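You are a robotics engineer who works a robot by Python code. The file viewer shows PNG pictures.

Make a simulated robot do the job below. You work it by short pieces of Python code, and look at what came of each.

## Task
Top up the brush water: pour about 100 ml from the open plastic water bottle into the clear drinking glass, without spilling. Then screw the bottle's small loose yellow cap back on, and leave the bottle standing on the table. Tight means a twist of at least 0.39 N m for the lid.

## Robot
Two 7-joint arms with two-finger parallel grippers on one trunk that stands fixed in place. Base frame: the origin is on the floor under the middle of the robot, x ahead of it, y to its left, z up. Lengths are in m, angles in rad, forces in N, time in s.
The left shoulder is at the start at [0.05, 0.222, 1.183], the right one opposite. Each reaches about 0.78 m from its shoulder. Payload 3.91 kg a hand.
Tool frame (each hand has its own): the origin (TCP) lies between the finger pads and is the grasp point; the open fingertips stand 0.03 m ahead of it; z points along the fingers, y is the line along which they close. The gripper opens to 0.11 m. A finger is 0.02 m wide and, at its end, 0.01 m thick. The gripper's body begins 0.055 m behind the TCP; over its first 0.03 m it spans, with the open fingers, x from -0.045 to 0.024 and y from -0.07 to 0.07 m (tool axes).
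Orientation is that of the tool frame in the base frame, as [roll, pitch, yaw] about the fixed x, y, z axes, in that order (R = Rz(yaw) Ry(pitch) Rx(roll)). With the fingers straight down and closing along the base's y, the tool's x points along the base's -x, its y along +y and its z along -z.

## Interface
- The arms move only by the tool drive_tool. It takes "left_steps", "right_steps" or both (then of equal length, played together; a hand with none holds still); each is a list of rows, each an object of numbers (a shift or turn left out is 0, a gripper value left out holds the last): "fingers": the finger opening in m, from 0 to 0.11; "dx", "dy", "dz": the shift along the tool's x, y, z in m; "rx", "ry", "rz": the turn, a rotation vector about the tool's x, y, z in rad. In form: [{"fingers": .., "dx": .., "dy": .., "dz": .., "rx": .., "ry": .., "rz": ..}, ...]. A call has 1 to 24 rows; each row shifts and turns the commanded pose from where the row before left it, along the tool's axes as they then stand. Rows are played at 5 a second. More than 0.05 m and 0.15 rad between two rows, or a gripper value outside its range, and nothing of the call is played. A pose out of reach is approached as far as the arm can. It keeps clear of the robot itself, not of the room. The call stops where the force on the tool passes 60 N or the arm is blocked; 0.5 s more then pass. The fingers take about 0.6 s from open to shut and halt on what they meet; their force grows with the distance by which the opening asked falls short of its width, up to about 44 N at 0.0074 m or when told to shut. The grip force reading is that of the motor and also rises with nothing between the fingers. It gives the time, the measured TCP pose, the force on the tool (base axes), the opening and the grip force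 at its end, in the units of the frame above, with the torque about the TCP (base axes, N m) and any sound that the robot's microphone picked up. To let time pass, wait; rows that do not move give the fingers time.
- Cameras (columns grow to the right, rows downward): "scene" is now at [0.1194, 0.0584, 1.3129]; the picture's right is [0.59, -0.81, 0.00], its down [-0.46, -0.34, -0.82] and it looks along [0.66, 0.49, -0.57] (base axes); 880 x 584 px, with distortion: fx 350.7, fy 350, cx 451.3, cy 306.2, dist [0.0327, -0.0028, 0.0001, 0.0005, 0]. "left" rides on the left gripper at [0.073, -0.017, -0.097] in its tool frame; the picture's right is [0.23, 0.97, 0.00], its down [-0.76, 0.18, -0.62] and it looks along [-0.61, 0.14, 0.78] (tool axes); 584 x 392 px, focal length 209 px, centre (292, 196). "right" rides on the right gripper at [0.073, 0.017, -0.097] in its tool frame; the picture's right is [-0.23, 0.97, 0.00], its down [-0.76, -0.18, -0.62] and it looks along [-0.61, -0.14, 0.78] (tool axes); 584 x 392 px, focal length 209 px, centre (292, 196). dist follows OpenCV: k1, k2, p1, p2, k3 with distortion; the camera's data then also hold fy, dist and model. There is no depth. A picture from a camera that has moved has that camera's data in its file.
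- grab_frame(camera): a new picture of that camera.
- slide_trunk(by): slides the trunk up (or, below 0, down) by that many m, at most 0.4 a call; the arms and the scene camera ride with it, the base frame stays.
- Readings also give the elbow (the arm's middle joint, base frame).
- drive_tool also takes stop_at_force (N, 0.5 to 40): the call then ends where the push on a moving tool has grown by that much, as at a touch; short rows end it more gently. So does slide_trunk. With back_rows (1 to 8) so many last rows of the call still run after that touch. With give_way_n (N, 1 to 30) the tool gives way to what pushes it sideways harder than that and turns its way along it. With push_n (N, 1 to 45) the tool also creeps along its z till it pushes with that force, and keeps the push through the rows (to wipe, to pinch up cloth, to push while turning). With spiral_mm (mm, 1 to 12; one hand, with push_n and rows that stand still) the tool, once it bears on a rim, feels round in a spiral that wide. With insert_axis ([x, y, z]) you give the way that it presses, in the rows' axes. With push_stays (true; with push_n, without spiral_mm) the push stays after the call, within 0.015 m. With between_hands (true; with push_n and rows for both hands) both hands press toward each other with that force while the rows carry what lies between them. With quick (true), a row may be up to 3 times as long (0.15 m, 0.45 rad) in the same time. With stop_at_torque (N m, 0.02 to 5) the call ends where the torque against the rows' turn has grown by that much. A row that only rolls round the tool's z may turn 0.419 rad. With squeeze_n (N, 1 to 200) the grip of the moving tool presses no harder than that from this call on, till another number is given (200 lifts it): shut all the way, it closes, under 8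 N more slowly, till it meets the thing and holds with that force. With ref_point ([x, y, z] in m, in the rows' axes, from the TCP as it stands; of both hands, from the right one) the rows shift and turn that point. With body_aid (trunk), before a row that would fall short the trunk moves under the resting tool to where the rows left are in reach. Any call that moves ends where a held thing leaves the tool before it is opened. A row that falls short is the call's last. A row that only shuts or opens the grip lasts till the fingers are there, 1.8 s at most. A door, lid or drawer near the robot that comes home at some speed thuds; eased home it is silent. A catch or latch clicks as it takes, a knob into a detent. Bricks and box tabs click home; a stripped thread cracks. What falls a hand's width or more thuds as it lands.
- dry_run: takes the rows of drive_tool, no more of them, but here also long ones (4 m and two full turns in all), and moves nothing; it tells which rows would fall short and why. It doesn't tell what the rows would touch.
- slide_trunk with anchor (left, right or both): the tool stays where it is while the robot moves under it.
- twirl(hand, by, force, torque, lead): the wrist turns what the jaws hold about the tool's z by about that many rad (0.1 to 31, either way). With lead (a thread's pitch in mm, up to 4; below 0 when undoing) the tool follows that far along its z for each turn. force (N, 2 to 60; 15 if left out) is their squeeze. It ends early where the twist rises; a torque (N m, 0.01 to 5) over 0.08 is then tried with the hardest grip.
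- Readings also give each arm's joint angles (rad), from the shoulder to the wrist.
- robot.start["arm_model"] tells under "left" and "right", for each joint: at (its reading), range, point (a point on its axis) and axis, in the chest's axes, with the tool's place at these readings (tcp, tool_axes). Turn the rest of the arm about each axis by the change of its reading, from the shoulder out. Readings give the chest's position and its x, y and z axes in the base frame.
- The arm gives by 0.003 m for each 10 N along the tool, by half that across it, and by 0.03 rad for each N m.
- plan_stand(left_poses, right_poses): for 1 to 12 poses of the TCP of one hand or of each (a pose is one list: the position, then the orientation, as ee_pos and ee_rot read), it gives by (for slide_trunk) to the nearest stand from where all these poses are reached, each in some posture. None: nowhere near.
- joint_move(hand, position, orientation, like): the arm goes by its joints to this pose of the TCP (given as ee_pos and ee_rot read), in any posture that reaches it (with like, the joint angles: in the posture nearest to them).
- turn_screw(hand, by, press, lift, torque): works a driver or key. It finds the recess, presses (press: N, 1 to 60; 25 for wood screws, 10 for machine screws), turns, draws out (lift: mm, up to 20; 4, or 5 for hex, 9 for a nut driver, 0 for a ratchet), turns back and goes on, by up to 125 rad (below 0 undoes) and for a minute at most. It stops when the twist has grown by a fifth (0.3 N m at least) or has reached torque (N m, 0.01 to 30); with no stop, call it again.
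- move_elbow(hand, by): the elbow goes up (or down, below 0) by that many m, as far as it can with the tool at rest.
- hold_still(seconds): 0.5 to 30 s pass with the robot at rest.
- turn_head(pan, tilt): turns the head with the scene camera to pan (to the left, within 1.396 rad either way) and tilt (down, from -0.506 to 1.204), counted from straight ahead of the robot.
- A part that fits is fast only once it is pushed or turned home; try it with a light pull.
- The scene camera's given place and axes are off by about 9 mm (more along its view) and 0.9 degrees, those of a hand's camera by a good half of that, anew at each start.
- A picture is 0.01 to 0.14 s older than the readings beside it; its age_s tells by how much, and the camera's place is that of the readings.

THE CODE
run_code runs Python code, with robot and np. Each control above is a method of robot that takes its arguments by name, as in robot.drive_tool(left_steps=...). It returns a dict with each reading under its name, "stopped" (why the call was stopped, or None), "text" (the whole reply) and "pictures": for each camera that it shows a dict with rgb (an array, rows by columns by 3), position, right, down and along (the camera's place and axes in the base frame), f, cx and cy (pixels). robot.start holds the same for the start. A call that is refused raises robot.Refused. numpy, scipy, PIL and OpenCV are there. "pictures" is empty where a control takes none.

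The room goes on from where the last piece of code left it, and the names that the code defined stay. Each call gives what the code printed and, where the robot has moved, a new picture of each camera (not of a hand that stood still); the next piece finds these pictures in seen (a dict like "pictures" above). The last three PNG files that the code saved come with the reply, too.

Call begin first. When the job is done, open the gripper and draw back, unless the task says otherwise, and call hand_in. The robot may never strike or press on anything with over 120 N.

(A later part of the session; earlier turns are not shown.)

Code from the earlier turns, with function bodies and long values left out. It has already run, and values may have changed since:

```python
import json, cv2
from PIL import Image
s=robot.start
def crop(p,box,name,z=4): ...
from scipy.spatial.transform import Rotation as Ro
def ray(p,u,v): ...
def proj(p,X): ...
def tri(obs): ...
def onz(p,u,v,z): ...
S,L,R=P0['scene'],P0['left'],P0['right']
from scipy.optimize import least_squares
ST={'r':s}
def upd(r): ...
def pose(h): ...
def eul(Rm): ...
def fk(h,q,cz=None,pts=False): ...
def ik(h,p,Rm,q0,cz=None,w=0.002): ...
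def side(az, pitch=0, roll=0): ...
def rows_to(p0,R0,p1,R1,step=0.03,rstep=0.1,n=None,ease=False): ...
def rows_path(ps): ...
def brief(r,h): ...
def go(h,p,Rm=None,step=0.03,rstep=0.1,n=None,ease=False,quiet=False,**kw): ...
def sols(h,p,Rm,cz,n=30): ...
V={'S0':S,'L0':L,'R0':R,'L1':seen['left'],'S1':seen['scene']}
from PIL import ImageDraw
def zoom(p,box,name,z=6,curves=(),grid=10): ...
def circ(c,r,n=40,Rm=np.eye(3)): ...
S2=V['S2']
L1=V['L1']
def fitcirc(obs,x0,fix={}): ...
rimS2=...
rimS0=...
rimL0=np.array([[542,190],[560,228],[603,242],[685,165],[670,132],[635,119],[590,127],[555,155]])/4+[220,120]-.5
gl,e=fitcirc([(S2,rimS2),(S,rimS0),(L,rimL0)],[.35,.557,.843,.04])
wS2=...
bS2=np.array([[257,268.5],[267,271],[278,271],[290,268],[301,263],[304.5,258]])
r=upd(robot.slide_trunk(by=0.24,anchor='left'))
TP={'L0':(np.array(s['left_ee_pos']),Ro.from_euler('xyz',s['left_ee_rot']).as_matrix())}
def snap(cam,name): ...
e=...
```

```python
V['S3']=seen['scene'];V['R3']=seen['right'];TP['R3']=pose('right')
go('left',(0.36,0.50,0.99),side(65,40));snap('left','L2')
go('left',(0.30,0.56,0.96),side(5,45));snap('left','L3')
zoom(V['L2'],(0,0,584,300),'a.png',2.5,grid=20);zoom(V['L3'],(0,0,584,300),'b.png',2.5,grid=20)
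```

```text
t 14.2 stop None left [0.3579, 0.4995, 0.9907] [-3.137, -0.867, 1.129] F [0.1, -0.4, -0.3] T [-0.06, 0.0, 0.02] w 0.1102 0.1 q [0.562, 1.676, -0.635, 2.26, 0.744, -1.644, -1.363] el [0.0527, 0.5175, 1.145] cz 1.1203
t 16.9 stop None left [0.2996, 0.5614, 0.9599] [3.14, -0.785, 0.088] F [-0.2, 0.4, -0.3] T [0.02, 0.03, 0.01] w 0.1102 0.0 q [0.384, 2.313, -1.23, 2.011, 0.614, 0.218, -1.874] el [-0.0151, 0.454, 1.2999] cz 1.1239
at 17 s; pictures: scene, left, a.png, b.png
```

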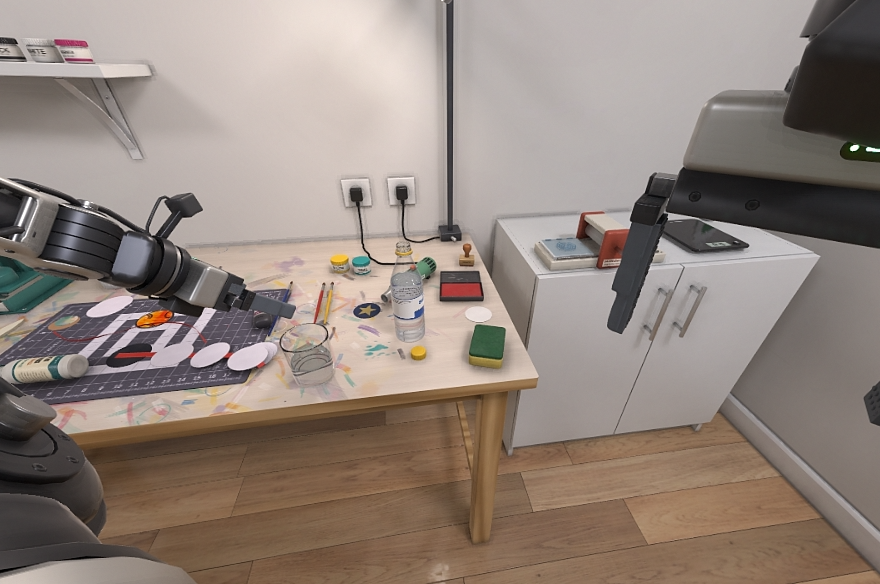

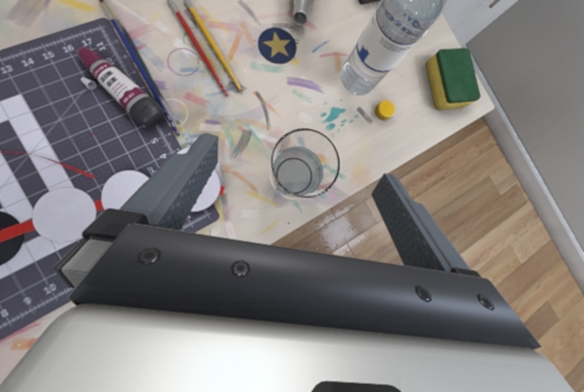

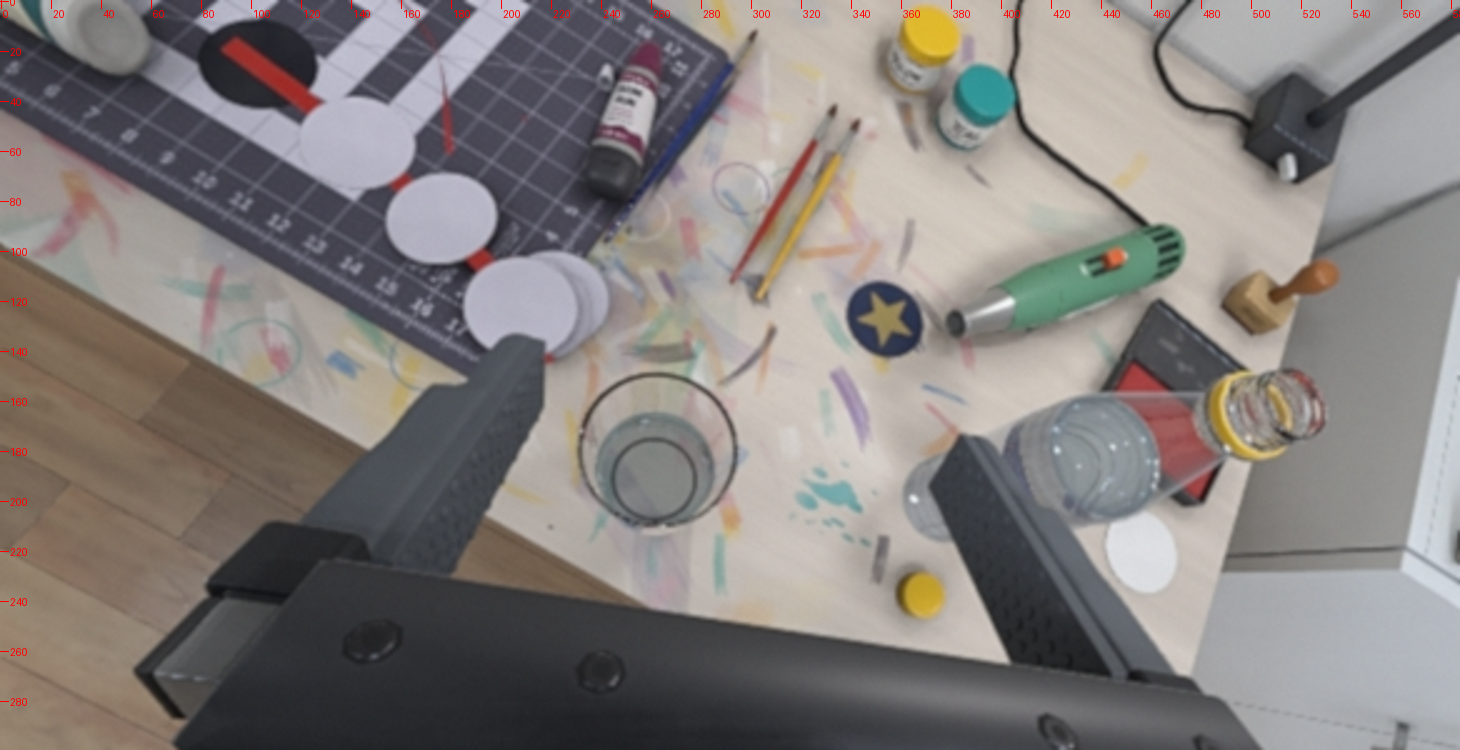

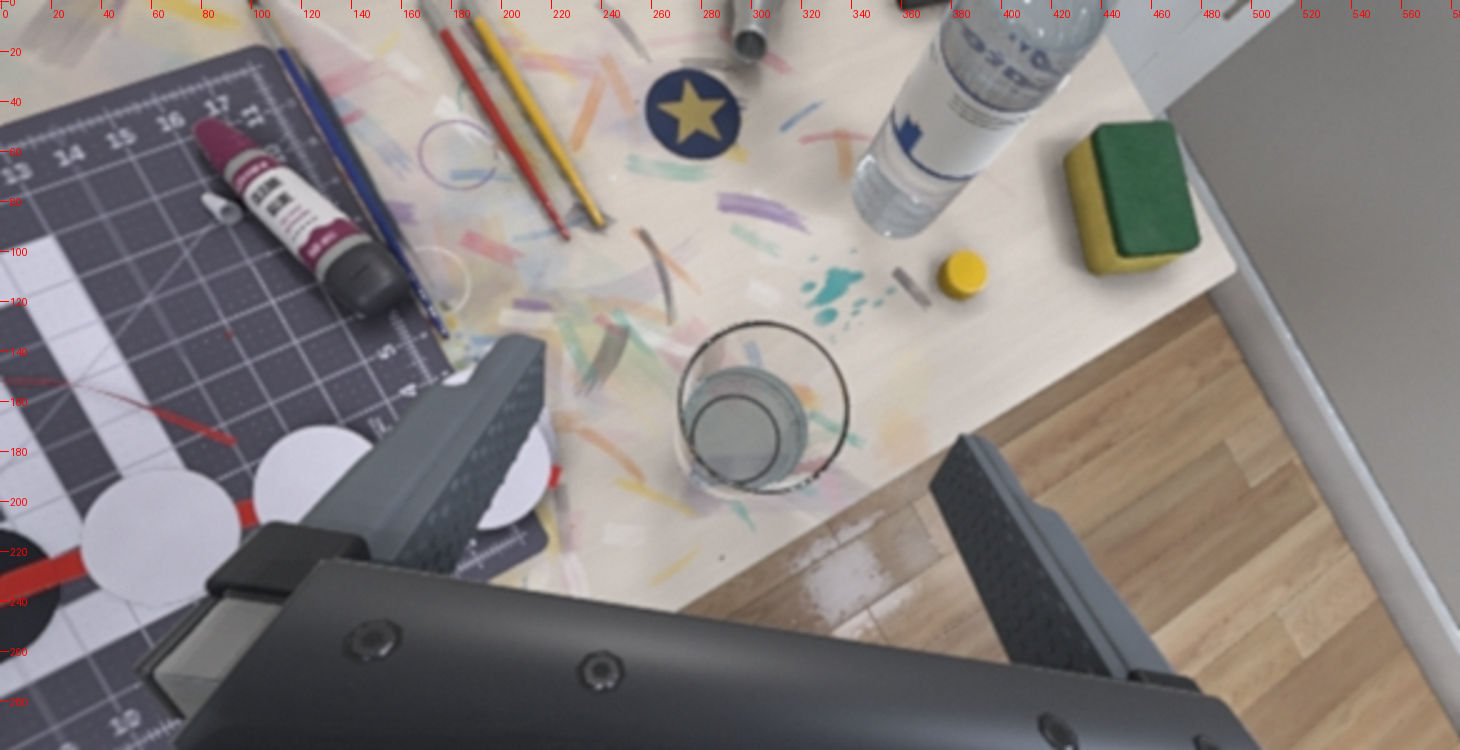

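```python
V['S4']=seen['scene']
go('left',(0.42,0.41,0.97),side(30,15));snap('left','L4')
go('left',(0.44,0.42,0.86),side(30,0));snap('left','L5')
def ortho(p,z=0.752,x0=0.25,x1=0.8,y0=0.2,y1=0.8,res=0.001):
    xs=np.arange(x0,x1,res);ys=np.arange(y0,y1,res)
    X,Y=np.meshgrid(xs,ys);uv=proj(p,np.stack([X.ravel(),Y.ravel(),np.full(X.size,z)],1)).astype(np.float32)
    return cv2.remap(np.ascontiguousarray(p['rgb']),uv[:,0].reshape(X.shape),uv[:,1].reshape(X.shape),cv2.INTER_CUBIC)
ims=[ortho(V[k]) for k in('L2','L3','L4','L5','S0','R0')]
Image.fromarray(np.vstack([np.hstack(ims[:3]),np.hstack(ims[3:])])).save('a.png')
```

```text
t 18.7 stop None left [0.4226, 0.4057, 0.9703] [-3.133, -1.316, 0.52] F [-0.7, 0.5, 0.5] T [-0.04, 0.04, -0.02] w 0.1102 0.1 q [1.283, 1.518, -1.749, 2.379, -0.15, -1.379, -1.306] el [0.0829, 0.52, 1.108] cz 1.1239
t 20.0 stop None left [0.4372, 0.4227, 0.86] [2.447, -1.568, 1.214] F [0.0, 0.1, -0.1] T [-0.01, 0.01, -0.01] w 0.1102 0.1 q [0.983, 1.237, -1.902, 1.955, -0.675, -1.524, -0.871] el [0.1418, 0.4983, 1.0526] cz 1.1239
at 20 s; pictures: scene, left, a.png
```

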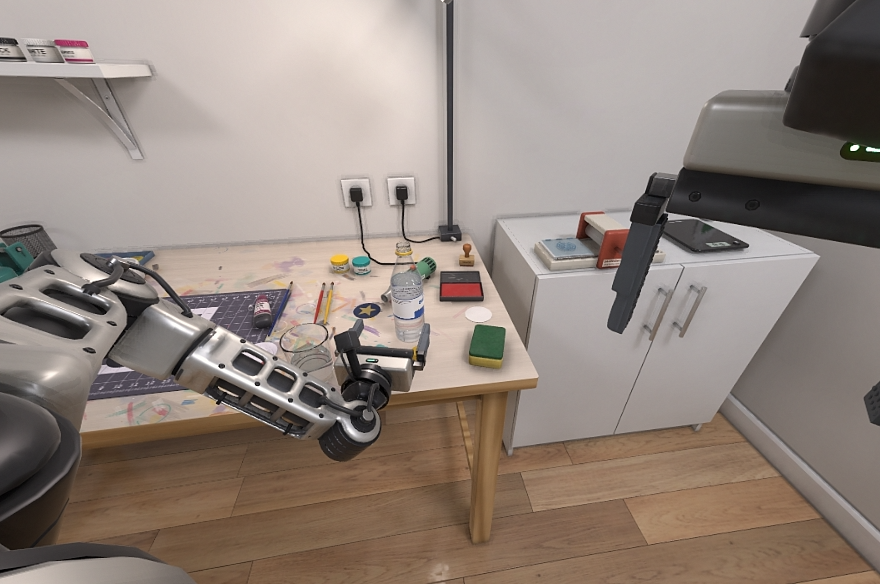

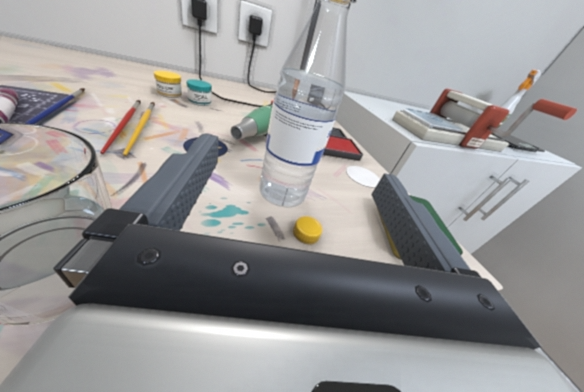

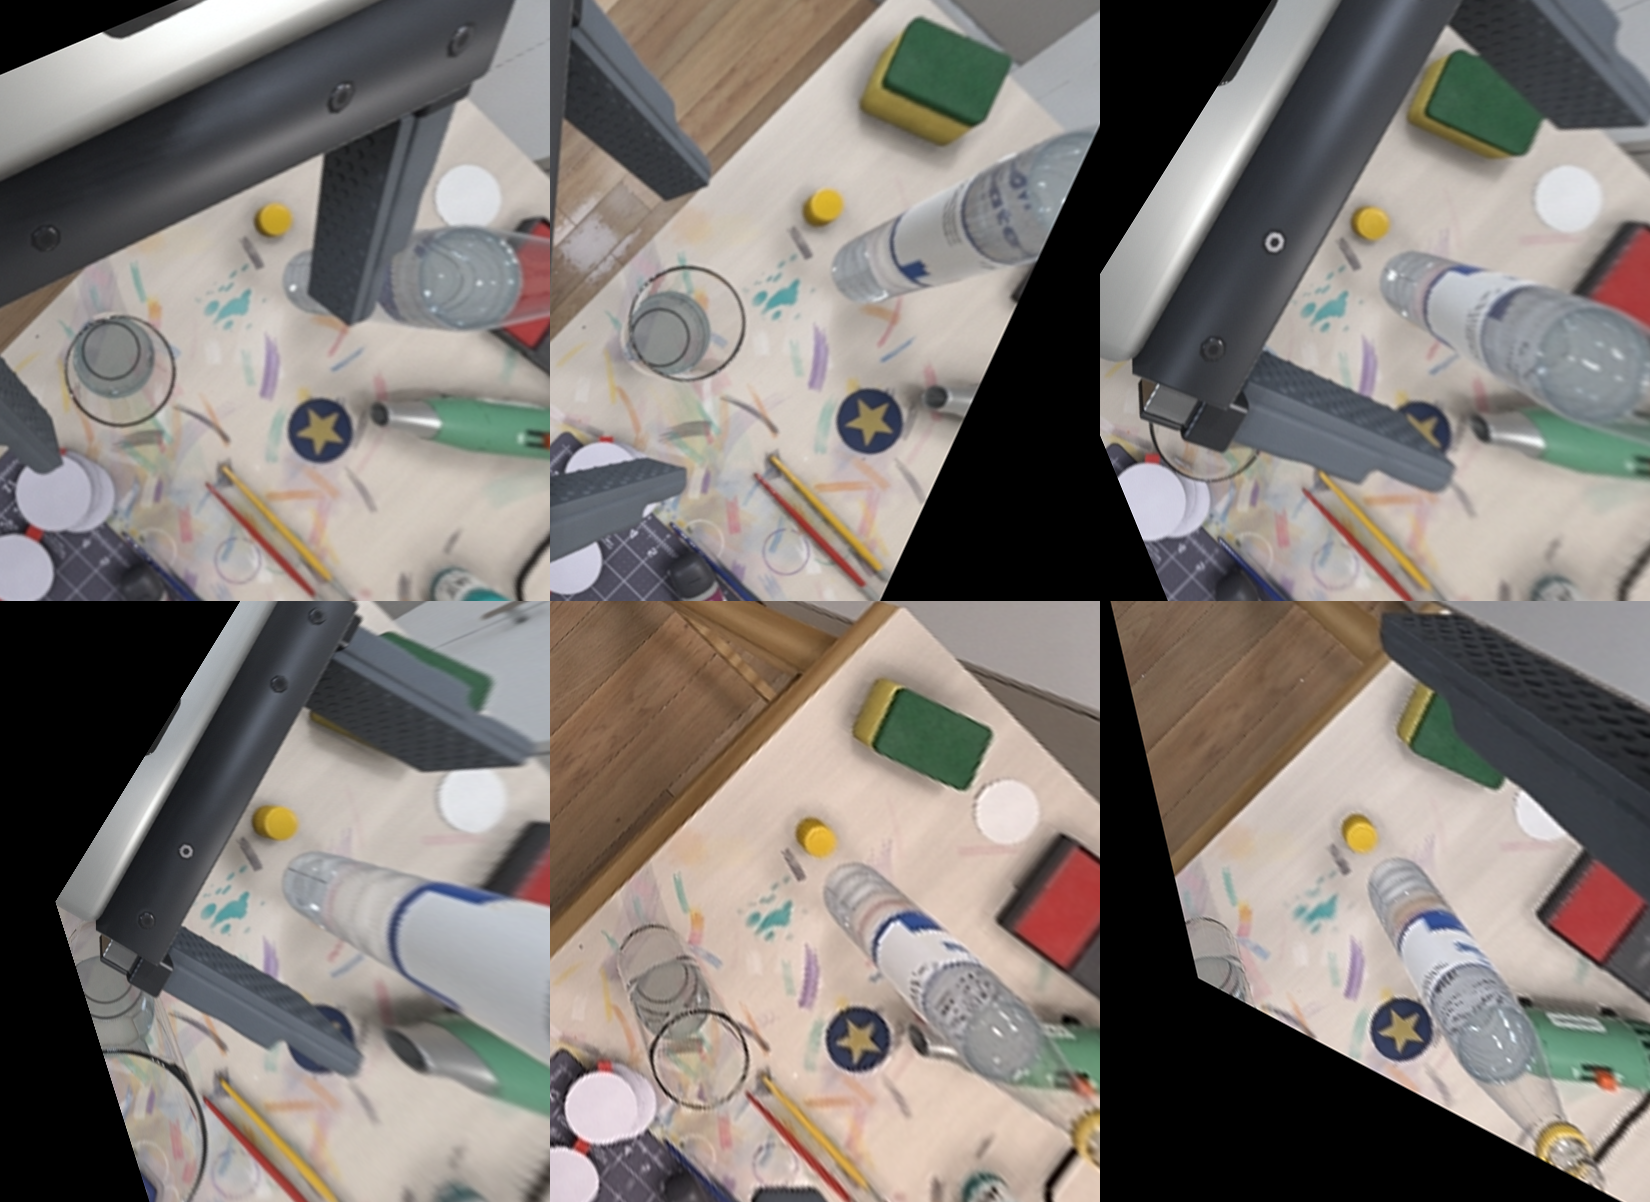

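```python
V['S5']=seen['scene']
keys=['L0','L1','L2','L3','L4','L5','S0','S2','S3','R0','R3']
O={k:cv2.GaussianBlur(ortho(V[k]),(0,0),1.2).astype(np.float32) for k in keys}
feats=[('L2',320,430,36),('L2',228,303,26),('L2',268,365,24),('L2',251,253,16),('L2',468,197,38),('L2',238,558,26),('L2',205,420,26),('L2',295,495,26),('L2',345,357,20),('L3',45,335,14),('L3',150,272,22),('L2',362,497,18)]
obs=[]
for j,(k0,u,v,hw) in enumerate(feats):
    T=O[k0][v-hw:v+hw+1,u-hw:u+hw+1]; line=[]
    for k in keys:
        m=22;a0,b0=max(0,v-hw-m),max(0,u-hw-m)
        W=O[k][a0:v+hw+m+1,b0:u+hw+m+1]
        c=cv2.matchTemplate(W,T,cv2.TM_CCOEFF_NORMED);iy,ix=np.unravel_index(c.argmax(),c.shape)
        if c.max()>0.8 and 0<iy<c.shape[0]-1 and 0<ix<c.shape[1]-1:
            sx=.5*(c[iy,ix-1]-c[iy,ix+1])/(c[iy,ix-1]-2*c[iy,ix]+c[iy,ix+1]);sy=.5*(c[iy-1,ix]-c[iy+1,ix])/(c[iy-1,ix]-2*c[iy,ix]+c[iy+1,ix])
            X=np.array([.25+(b0+ix+sx+hw)*.001,.2+(a0+iy+sy+hw)*.001,.752]);obs.append((k,j,proj(V[k],X)[0]));line.append(k)
    print(j,line)
CAL={'L':np.zeros(6),'S':np.zeros(6),'R':np.zeros(6)}
def cal(p,c,e=None):
    e=CAL[c] if e is None else e
    M=np.stack([p['right'],p['down'],p['along']],1);M2=M@Ro.from_rotvec(e[3:]).as_matrix()
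    q=dict(p);q['position']=p['position']+M@e[:3];q['right'],q['down'],q['along']=M2.T;return q
nf=len(feats)
def res(x):
    E={'L':x[0:6],'S':x[6:12],'R':x[12:18]};z=x[18];pts=x[19:].reshape(-1,2)
    C={k:cal(V[k],k[0],E[k[0]]) for k in keys}
    out=[(proj(C[k],[*pts[j],z])[0]-uv)/0.5 for k,j,uv in obs]
    return np.r_[np.concatenate(out),E['L']/np.r_[[.003]*3,[.006]*3],E['R']/np.r_[[.003]*3,[.006]*3],E['S']/np.r_[.005,.005,.01,[.01]*3]]
x0=np.r_[np.zeros(18),.752,np.array([[.25+f[1]*.001,.2+f[2]*.001] for f in feats]).ravel()]
sol=least_squares(res,x0,loss='soft_l1',x_scale=.001)
x=sol.x;print(x[:18].reshape(3,6),x[18],np.sqrt(np.mean(sol.fun**2)))
print(np.sqrt(np.diag(np.linalg.inv(sol.jac.T@sol.jac)))[:21])
rr=sol.fun[:2*len(obs)].reshape(-1,2)*.5
for k in keys: print(k,rr[[i for i,o in enumerate(obs) if o[0]==k]].mean(0),np.abs(rr[[i for i,o in enumerate(obs) if o[0]==k]]).max(0,initial=0))
```

```text
0 ['L0', 'L1', 'L2', 'L3', 'S0', 'S3', 'R0']
1 ['L0', 'L2', 'L3', 'L4', 'L5', 'S0', 'S3', 'R0', 'R3']
2 ['L0', 'L2', 'L3', 'L4', 'S0', 'S3', 'R0', 'R3']
3 ['L0', 'L2', 'L3', 'L4', 'L5', 'S0', 'S3', 'R0', 'R3']
4 ['L0', 'L2', 'L4']
5 ['L2', 'L3', 'L4', 'L5', 'S0', 'S3']
6 ['L2', 'L3']
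7 ['L2', 'L3', 'L5', 'S0', 'S3']
8 ['L1', 'L2', 'L3']
9 ['L0', 'L2', 'L3', 'S0', 'S3']
10 ['L3']
11 ['L0', 'L2', 'L3', 'L4', 'L5', 'S0', 'S2', 'S3']
[[-0.0078 -0.0022  0.0044 -0.0071  0.0036 -0.0182]
 [ 0.0044  0.0049  0.0071  0.0054 -0.0025 -0.0053]
 [-0.0016 -0.     -0.0025 -0.0117  0.004  -0.0005]] 0.757072349417925 1.2067025903698583
[0.0011 0.0015 0.0009 0.0031 0.0021 0.0028 0.0032 0.0036 0.0025 0.004
 0.0038 0.0031 0.003  0.0028 0.0038 0.007  0.004  0.0048 0.0015 0.0008
 0.0009]
L0 [ 0.2284 -0.1396] [0.5582 0.4037]
L1 [0.7524 0.8101] [1.0569 1.1113]
L2 [-0.0089  0.417 ] [0.3747 1.5317]
L3 [-0.3346 -0.3402] [2.2849 3.0474]
L4 [-0.3351  0.2327] [2.0803 2.1615]
L5 [ 0.1027 -0.702 ] [0.4166 1.3203]
S0 [ 0.008  -0.1496] [0.2687 1.1272]
S2 [0.0436 0.5542] [0.0436 0.5542]
S3 [-0.0158  0.0123] [0.2393 0.2435]
R0 [-0.267   0.4483] [0.674  0.5814]
R3 [ 0.4635 -0.643 ] [1.2176 0.755 ]
at 20 s; pictures: none, as the robot has not moved
```

```python
for k in TP: print(k,TP[k][0],V[k]['position'],V[k]['age_s'],TP[k][1].T@(V[k]['position']-TP[k][0]),TP[k][1].T@V[k]['along'])
for d in(2,5,10,10):
    r=upd(robot.hold_still(seconds=d));brief(r,'left')
print(r['text'])
snap('left','L6');print(V['L6']['position'],V['L5']['position'])
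```

```text
L0 [0.2279 0.3335 1.1709] [0.1549 0.3165 1.27  ] 0.11 [ 0.0729 -0.017  -0.0992] [-0.6078  0.1437  0.781 ]
R3 [0.3419 0.0188 1.1278] [0.2679 0.0363 1.2248] 0.103 [ 0.074   0.0178 -0.097 ] [-0.6059 -0.1447  0.7822]
L2 [0.3579 0.4995 0.9907] [0.3314 0.4811 1.1089] 0.092 [ 0.072  -0.0165 -0.0977] [-0.6043  0.1414  0.7841]
L3 [0.2996 0.5614 0.9599] [0.2806 0.5754 1.0813] 0.09 [ 0.0733 -0.0155 -0.0984] [-0.6069  0.1405  0.7823]
L4 [0.4226 0.4057 0.9703] [0.3472 0.3833 1.0651] 0.089 [ 0.0724 -0.0189 -0.0978] [-0.6061  0.1441  0.7821]
L5 [0.4372 0.4227 0.86  ] [0.3435 0.389  0.9326] 0.105 [ 0.0724 -0.0171 -0.0982] [-0.6078  0.1429  0.7811]
t 22.0 stop None left [0.4372, 0.4228, 0.8605] [2.805, -1.567, 0.859] F [-0.4, -0.8, -0.1] T [-0.04, 0.01, -0.01] w 0.1102 0.1 q [0.983, 1.239, -1.901, 1.957, -0.672, -1.522, -0.873] el [0.1466, 0.4988, 1.0539] cz 1.1239
t 27.0 stop None left [0.4372, 0.4227, 0.8605] [2.793, -1.569, 0.868] F [0.2, -0.1, 0.9] T [-0.01, -0.02, 0.0] w 0.1102 0.0 q [0.983, 1.239, -1.901, 1.957, -0.672, -1.522, -0.873] el [0.1466, 0.4988, 1.0539] cz 1.1239
t 37.0 stop None left [0.4372, 0.4228, 0.8605] [2.8, -1.567, 0.86] F [0.2, -0.5, -0.5] T [0.0, 0.02, 0.03] w 0.1102 0.0 q [0.983, 1.239, -1.901, 1.957, -0.672, -1.522, -0.873] el [0.1466, 0.4988, 1.0539] cz 1.1239
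t 47.0 stop None left [0.4372, 0.4227, 0.8605] [2.803, -1.567, 0.859] F [-0.1, -0.1, -0.2] T [-0.03, 0.02, 0.0] w 0.1102 0.1 q [0.983, 1.239, -1.901, 1.957, -0.672, -1.522, -0.873] el [0.1466, 0.4988, 1.0539] cz 1.1239
t: 47.0
left_ee_pos: [0.4372, 0.4227, 0.8605]
left_ee_rot: [2.803, -1.567, 0.859]
left_wrist_force: [-0.1, -0.1, -0.2]
left_mean force: [-0.03, 0.07, -0.04]
left_wrist_torque: [-0.03, 0.02, 0.0]
left_grip_width: 0.1102
left_grip_force: 0.1
left_joint angles: [0.983, 1.239, -1.901, 1.957, -0.672, -1.522, -0.873]
left_elbow: [0.1466, 0.4988, 1.0539]
right_ee_pos: [0.3417, 0.0191, 1.1282]
right_ee_rot: [3.139, 0.0, -3.141]
right_wrist_force: [-0.3, 1.3, -0.7]
right_mean force: [-0.05, -0.08, 0.04]
right_wrist_torque: [0.0, -0.01, 0.01]
right_grip_width: 0.1103
right_grip_force: 0.1
right_joint angles: [2.035, 0.202, -1.426, 1.66, -1.089, 1.747, -1.607]
right_elbow: [0.3135, -0.2628, 1.2599]
trunk travel left (down, up): [-0.365, 0.117]
chest position: [0.0007, -0.0001, 1.1239]
chest axes: [[1.0, 0.0, 0.0], [0.0, 1.0, 0.0], [0.0, 0.0, 1.0]]
head pan, tilt: [0.634, 0.611]
[0.3437 0.389  0.9331] [0.3435 0.389  0.9326]
at 47 s; pictures: scene, left
```

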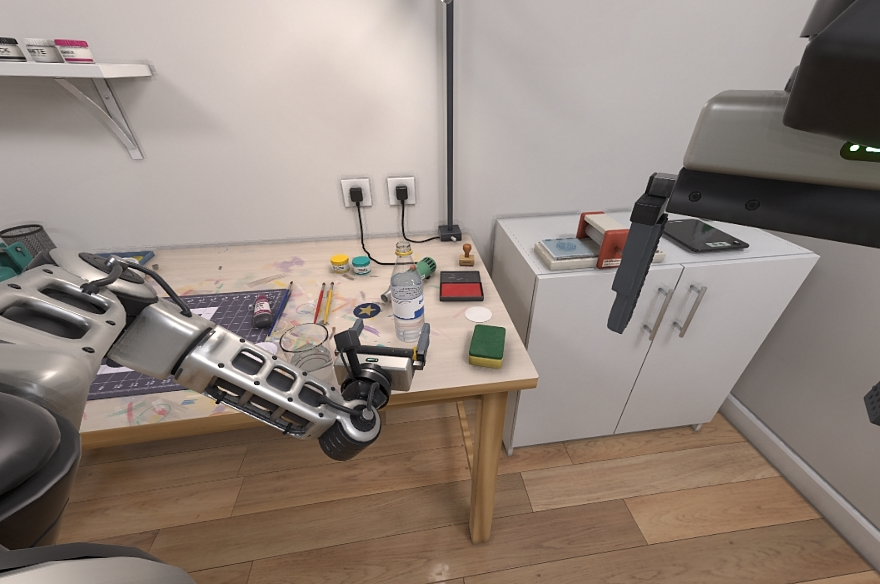

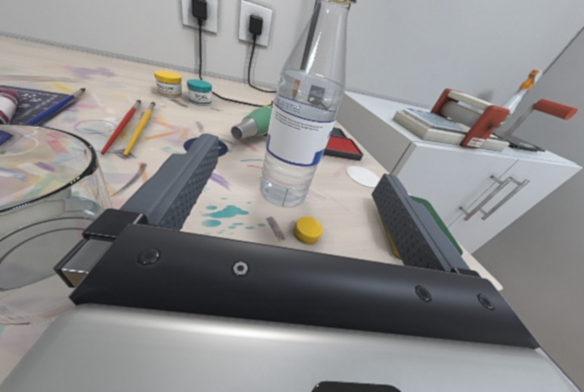

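```python
CAL={'L':x[0:6].copy(),'S':x[6:12].copy(),'R':x[12:18].copy()};ZT=x[18]
C=lambda k:cal(V[k],k[0])
rimL2=np.array([[579,450],[600,397],[660,373],[715,395],[737,450],[712,507],[660,527],[602,505]])/2.5-.5
rimL3=np.array([[680,400],[703,346],[760,322],[820,345],[848,410],[825,470],[770,493],[705,462]])/2.5-.5
gl,e=fitcirc([(C('S2'),rimS2),(C('S0'),rimS0),(C('L0'),rimL0),(C('L2'),rimL2),(C('L3'),rimL3)],[.35,.557,.843,.04]);print('rim',gl,e)
print(fitcirc([(C('L2'),rimL2),(C('L3'),rimL3)],[.35,.557,.843,.04]))
print('water',fitcirc([(C('S2'),wS2)],[*gl[:2],.79,.036],{0:gl[0]}))
ring,e=tri([(C('S2'),390.5,100.5),(C('L1'),293.3,199.5),(C('S0'),405.8,278.7),(C('L2'),1254/2.5-.5,415/2.5-.5)]);print('ring',ring,e)
print('mouth',tri([(C('S2'),389.5,90.2),(C('L1'),295.5,194.5),(C('S0'),405.4,272.5),(C('L2'),1292/2.5-.5,404/2.5-.5)]))
print('cap top',tri([(C('S2'),410.2,240.3),(C('S0'),419.5,372.3),(C('L3'),966/2.5-.5,271/2.5-.5),(C('L2'),923/2.5-.5,596/2.5-.5)]))
B=ring[:2]
cur=[circ([*B,ZT+h],r_) for h,r_ in[(0.003,.029),(0.065,.0315),(.118,.0315),(.148,.0315),(ring[2]-ZT,.0155),(.215,.0125)]]
zoom(C('L6'),(230,0,380,250),'a.png',4,cur)
zoom(C('S2'),(350,80,450,260),'b.png',6,cur)
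zoom(C('L6'),(0,100,160,330),'c.png',4,[circ(gl[:3],gl[3])])
```

```text
rim [0.3529 0.5461 0.8511 0.0391] 1.69
(array([0.3526, 0.5465, 0.8518, 0.0388]), np.float64(0.79))
water (array([0.3529, 0.5449, 0.8006, 0.0361]), np.float64(1.22))
ring [0.5503 0.4841 0.9582] [array([-0.1,  0.5]), array([ 0.1, -0.5]), array([-0.2, -0.7]), array([-1.2,  1.6])]
mouth (array([0.5506, 0.4845, 0.9707]), [array([-0.1,  0.6]), array([ 0. , -0.5]), array([-0.3, -0.2]), array([0.5, 1. ])])
cap top (array([0.51  , 0.4258, 0.7687]), [array([-0. ,  0.6]), array([-0.2, -0.5]), array([0.1, 0.3]), array([0.4, 0.1])])
at 47 s; pictures: a.png, b.png, c.png
```

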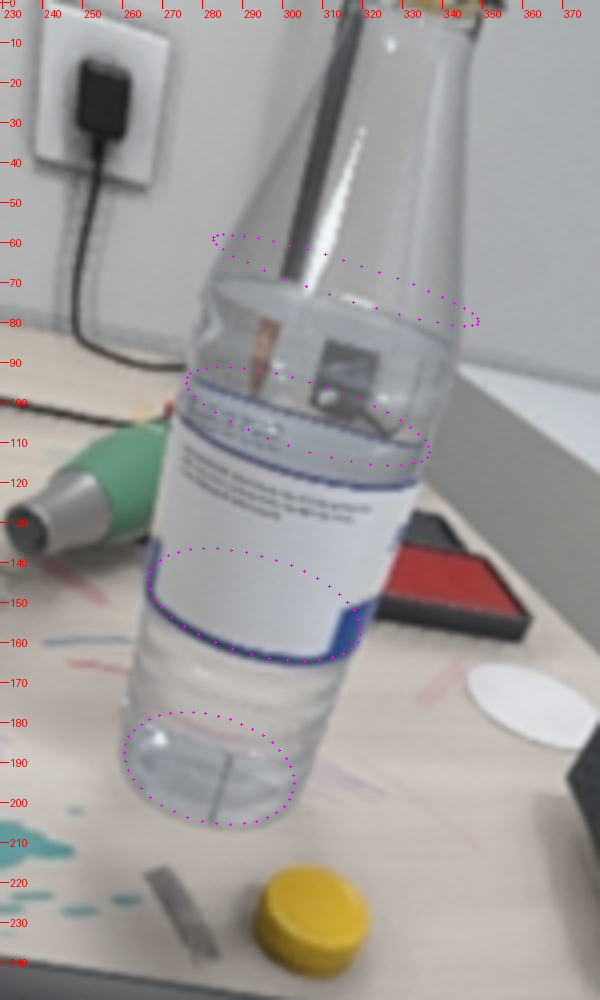

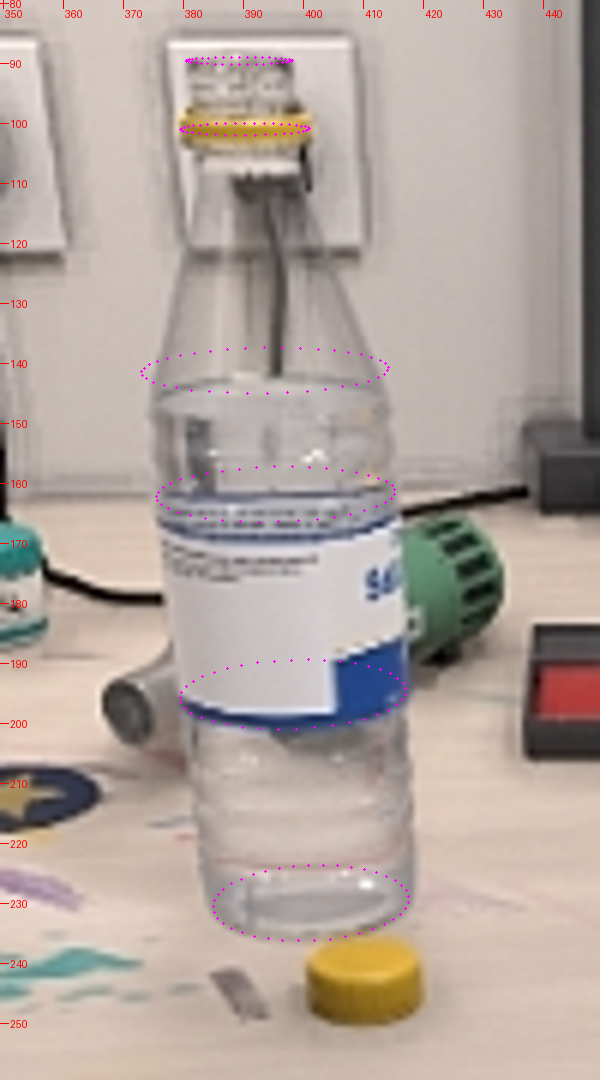

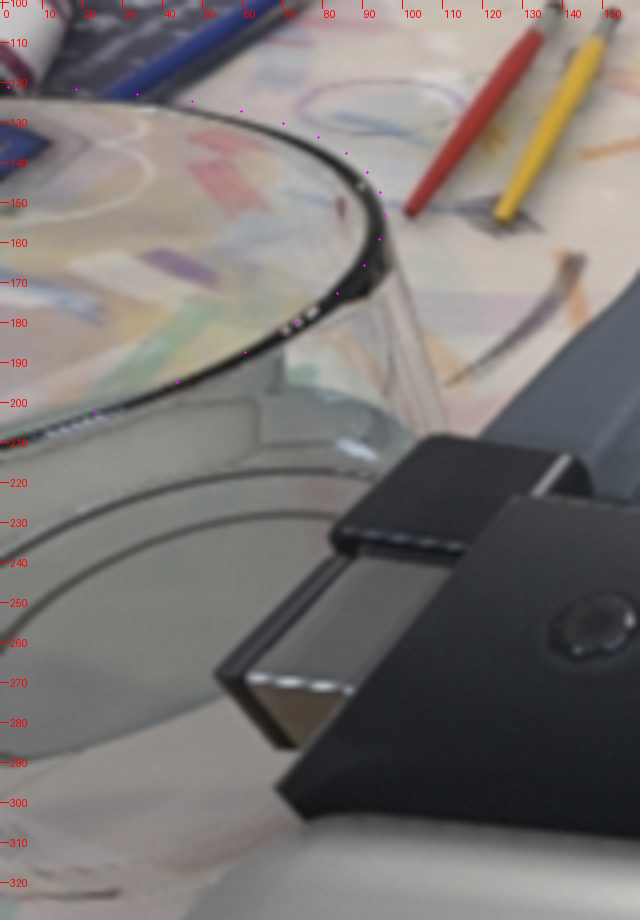

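```python
G=np.array([0.3528,0.5463,0.8513]);ZT=0.7565
for u,v in[(680,612),(930,462),(1235,270)]: X=onz(C('L3'),u/2.5,v/2.5,ZT);print('edge',X,X[0]+X[1])
HG=0.088
Rg=side(30);pg=np.array([*B,ZT+HG])
go('left',pg-0.07*Rg[:,2],Rg,step=0.015)
go('left',pg,Rg,step=0.012,stop_at_force=5)
r=upd(robot.hold_still(seconds=20));brief(r,'left');F0=r['left_mean force'];print(F0)
snap('left','L7');print(pose('left')[1])
```

```text
edge [0.2442 0.5484 0.7565] 0.7926282255844501
edge [0.3795 0.4137 0.7565] 0.7932653874355009
edge [0.6006 0.2022 0.7565] 0.8027799146465444
t 48.4 stop None left [0.4901, 0.4489, 0.8426] [2.584, -1.568, 1.081] F [0.3, -0.3, 0.5] T [0.02, 0.0, 0.0] w 0.1102 0.0 q [1.049, 1.15, -1.915, 1.719, -0.62, -1.374, -0.801] el [0.1681, 0.486, 1.0444] cz 1.1224
t 51.6 stop None left [0.5501, 0.4851, 0.846] [0.241, -1.566, -2.856] F [-0.6, 0.0, 0.8] T [0.0, 0.01, 0.01] w 0.1102 0.2 q [1.08, 1.059, -1.861, 1.443, -0.59, -1.175, -0.756] el [0.1925, 0.4715, 1.0433] cz 1.1224
t 71.6 stop None left [0.5497, 0.4854, 0.846] [0.099, -1.566, -2.714] F [1.1, 0.7, 0.6] T [-0.01, 0.0, -0.01] w 0.1102 0.0 q [1.08, 1.061, -1.862, 1.443, -0.59, -1.175, -0.756] el [0.1901, 0.4738, 1.0388] cz 1.1224
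[0.01, 0.02, 0.04]
[[-0.0044  0.5026  0.8645]
 [-0.002  -0.8645  0.5026]
 [ 1.      0.0005  0.0048]]
at 72 s; pictures: scene, left
```

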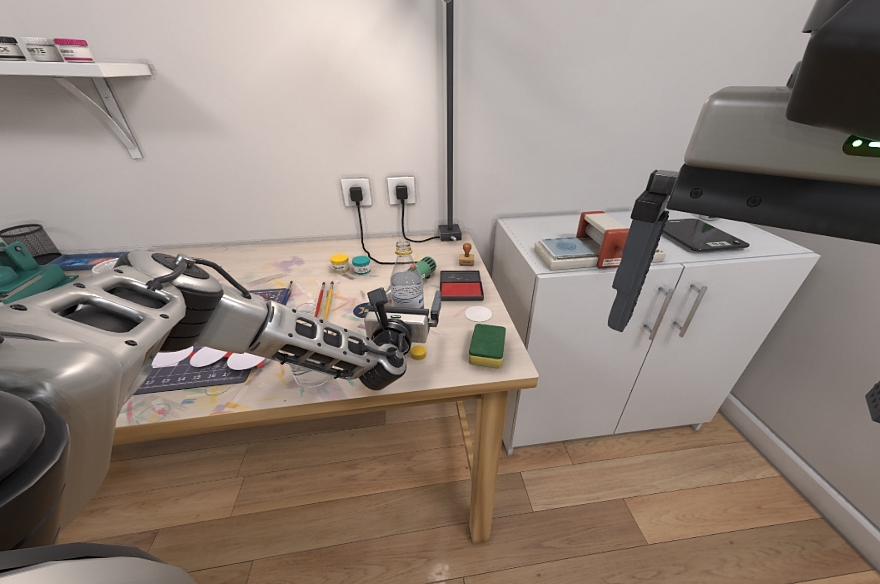

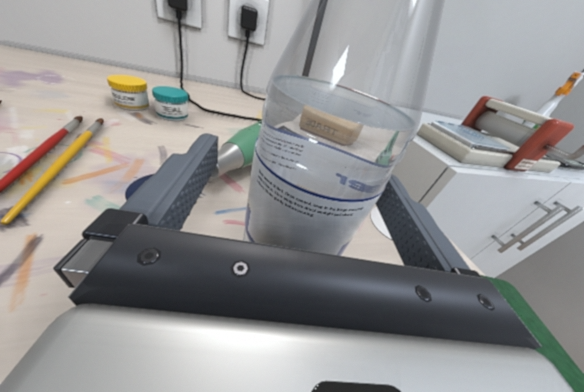

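```python
p,Rm=TP['L7']
def toolpts(p,Rm,P): return p+np.array(P)@Rm.T
tips=toolpts(p,Rm,[[xx,yy,zz] for xx in(-.01,.01) for yy in(-.055,.055) for zz in np.linspace(-.02,.03,11)])
cur=[circ([*B,ZT+h],r_,80) for h,r_ in[(.114,.0315),(.139,.031)]]
zoom(C('L7'),(140,0,460,270),'a.png',4,cur+[tips],grid=20)
```

```text
at 72 s; pictures: a.png
```

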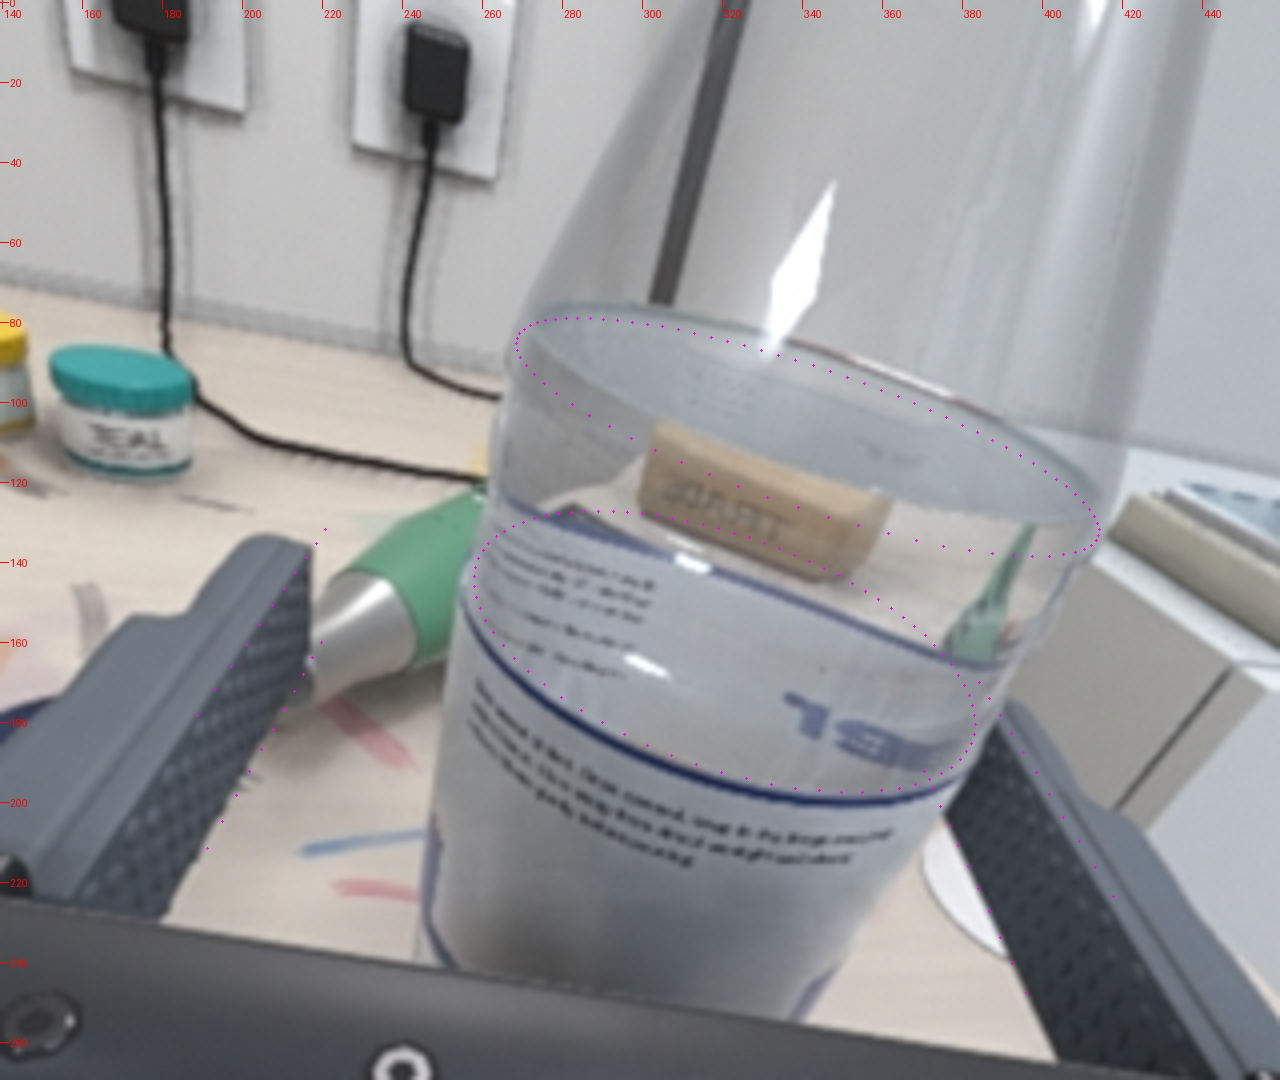

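```python
r=upd(robot.drive_tool(left_steps=[{'fingers':0.09},{'fingers':0.078},{'fingers':0.072}],squeeze_n=15));brief(r,'left')
r=upd(robot.drive_tool(left_steps=[{'fingers':0.0},{},{},{},{}],squeeze_n=15));brief(r,'left');print(r['text'])
snap('left','L8');PG=pose('left')
p,Rm=pose('left')
go('left',p+[0,0,0.04],n=8,ease=True)
r=upd(robot.hold_still(seconds=30));brief(r,'left');print(r['left_mean force'])
snap('left','L9')
```

```text
t 74.2 stop None left [0.5497, 0.4854, 0.846] [0.098, -1.566, -2.714] F [-0.2, 0.0, 0.2] T [0.0, 0.01, -0.05] w 0.074 0.0 q [1.08, 1.061, -1.862, 1.443, -0.59, -1.175, -0.756] el [0.1901, 0.4738, 1.0388] cz 1.1224
t 76.4 stop None left [0.5499, 0.4852, 0.8462] [0.17, -1.567, -2.793] F [0.2, -0.2, 1.1] T [0.06, 0.03, 0.02] w 0.0602 12.4 q [1.08, 1.061, -1.861, 1.445, -0.592, -1.175, -0.756] el [0.1901, 0.4738, 1.0388] cz 1.1224
t: 76.4
left_ee_pos: [0.5499, 0.4852, 0.8462]
left_ee_rot: [0.17, -1.567, -2.793]
left_wrist_force: [0.2, -0.2, 1.1]
left_mean force: [0.47, -0.46, 0.17]
left_wrist_torque: [0.06, 0.03, 0.02]
left_grip_width: 0.0602
left_grip_force: 12.4
left_joint angles: [1.08, 1.061, -1.861, 1.445, -0.592, -1.175, -0.756]
left_elbow: [0.1901, 0.4738, 1.0388]
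right_ee_pos: [0.3417, 0.0191, 1.1282]
right_ee_rot: [3.139, 0.0, -3.141]
right_wrist_force: [-0.4, 0.2, -0.1]
right_mean force: [0.01, 0.03, 0.02]
right_wrist_torque: [-0.02, 0.0, 0.0]
right_grip_width: 0.1103
right_grip_force: 0.0
right_joint angles: [2.037, 0.201, -1.424, 1.656, -1.087, 1.751, -1.607]
right_elbow: [0.3135, -0.2628, 1.2599]
left joints allow a turn about the tool's z of: [2.443, -4.014]
trunk travel left (down, up): [-0.365, 0.117]
chest position: [0.0005, 0.0004, 1.1224]
chest axes: [[1.0, 0.0, 0.0], [0.0, 1.0, 0.0], [0.0, 0.0, 1.0]]
head pan, tilt: [0.634, 0.611]
t 78.6 stop None left [0.549, 0.4854, 0.8843] [2.174, -1.567, 1.487] F [0.6, 0.1, -4.3] T [0.02, -0.05, 0.0] w 0.0602 13.5 q [1.183, 1.143, -1.873, 1.567, -0.538, -1.154, -0.846] el [0.1787, 0.4829, 1.0642] cz 1.122
t 108.6 stop None left [0.549, 0.4855, 0.8843] [2.126, -1.569, 1.538] F [0.3, 0.0, -3.8] T [0.02, -0.02, -0.02] w 0.0602 13.3 q [1.182, 1.143, -1.873, 1.567, -0.538, -1.154, -0.846] el [0.1787, 0.4829, 1.0642] cz 1.122
[-0.01, 0.03, -4.17]
at 109 s; pictures: scene, left
```

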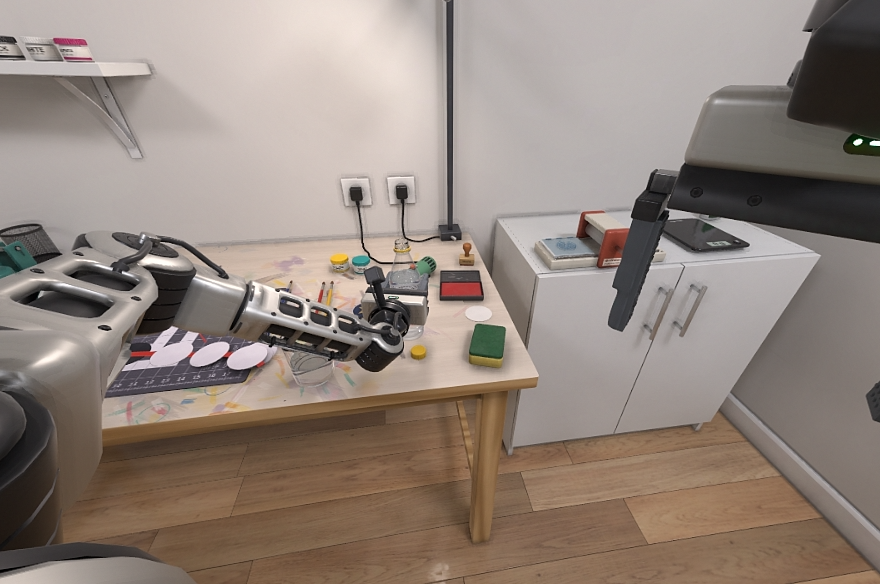

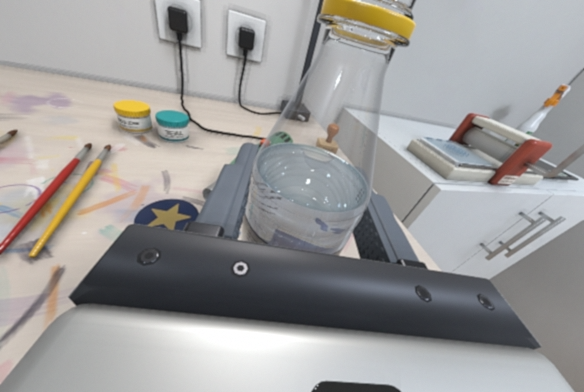

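```python
V['S9']=seen['scene']
zoom(C('S9'),(350,225,460,375),'a.png',6,[circ([*B,ZT+.2015],.0155),circ([*B,ZT],.03),circ([*B,ZT+.2015+.039],.0155)])
zoom(C('L9'),(180,0,460,270),'b.png',4,grid=20)
zoom(C('L8'),(180,0,460,270),'c.png',4,grid=20)
```

```text
at 109 s; pictures: a.png, b.png, c.png
```

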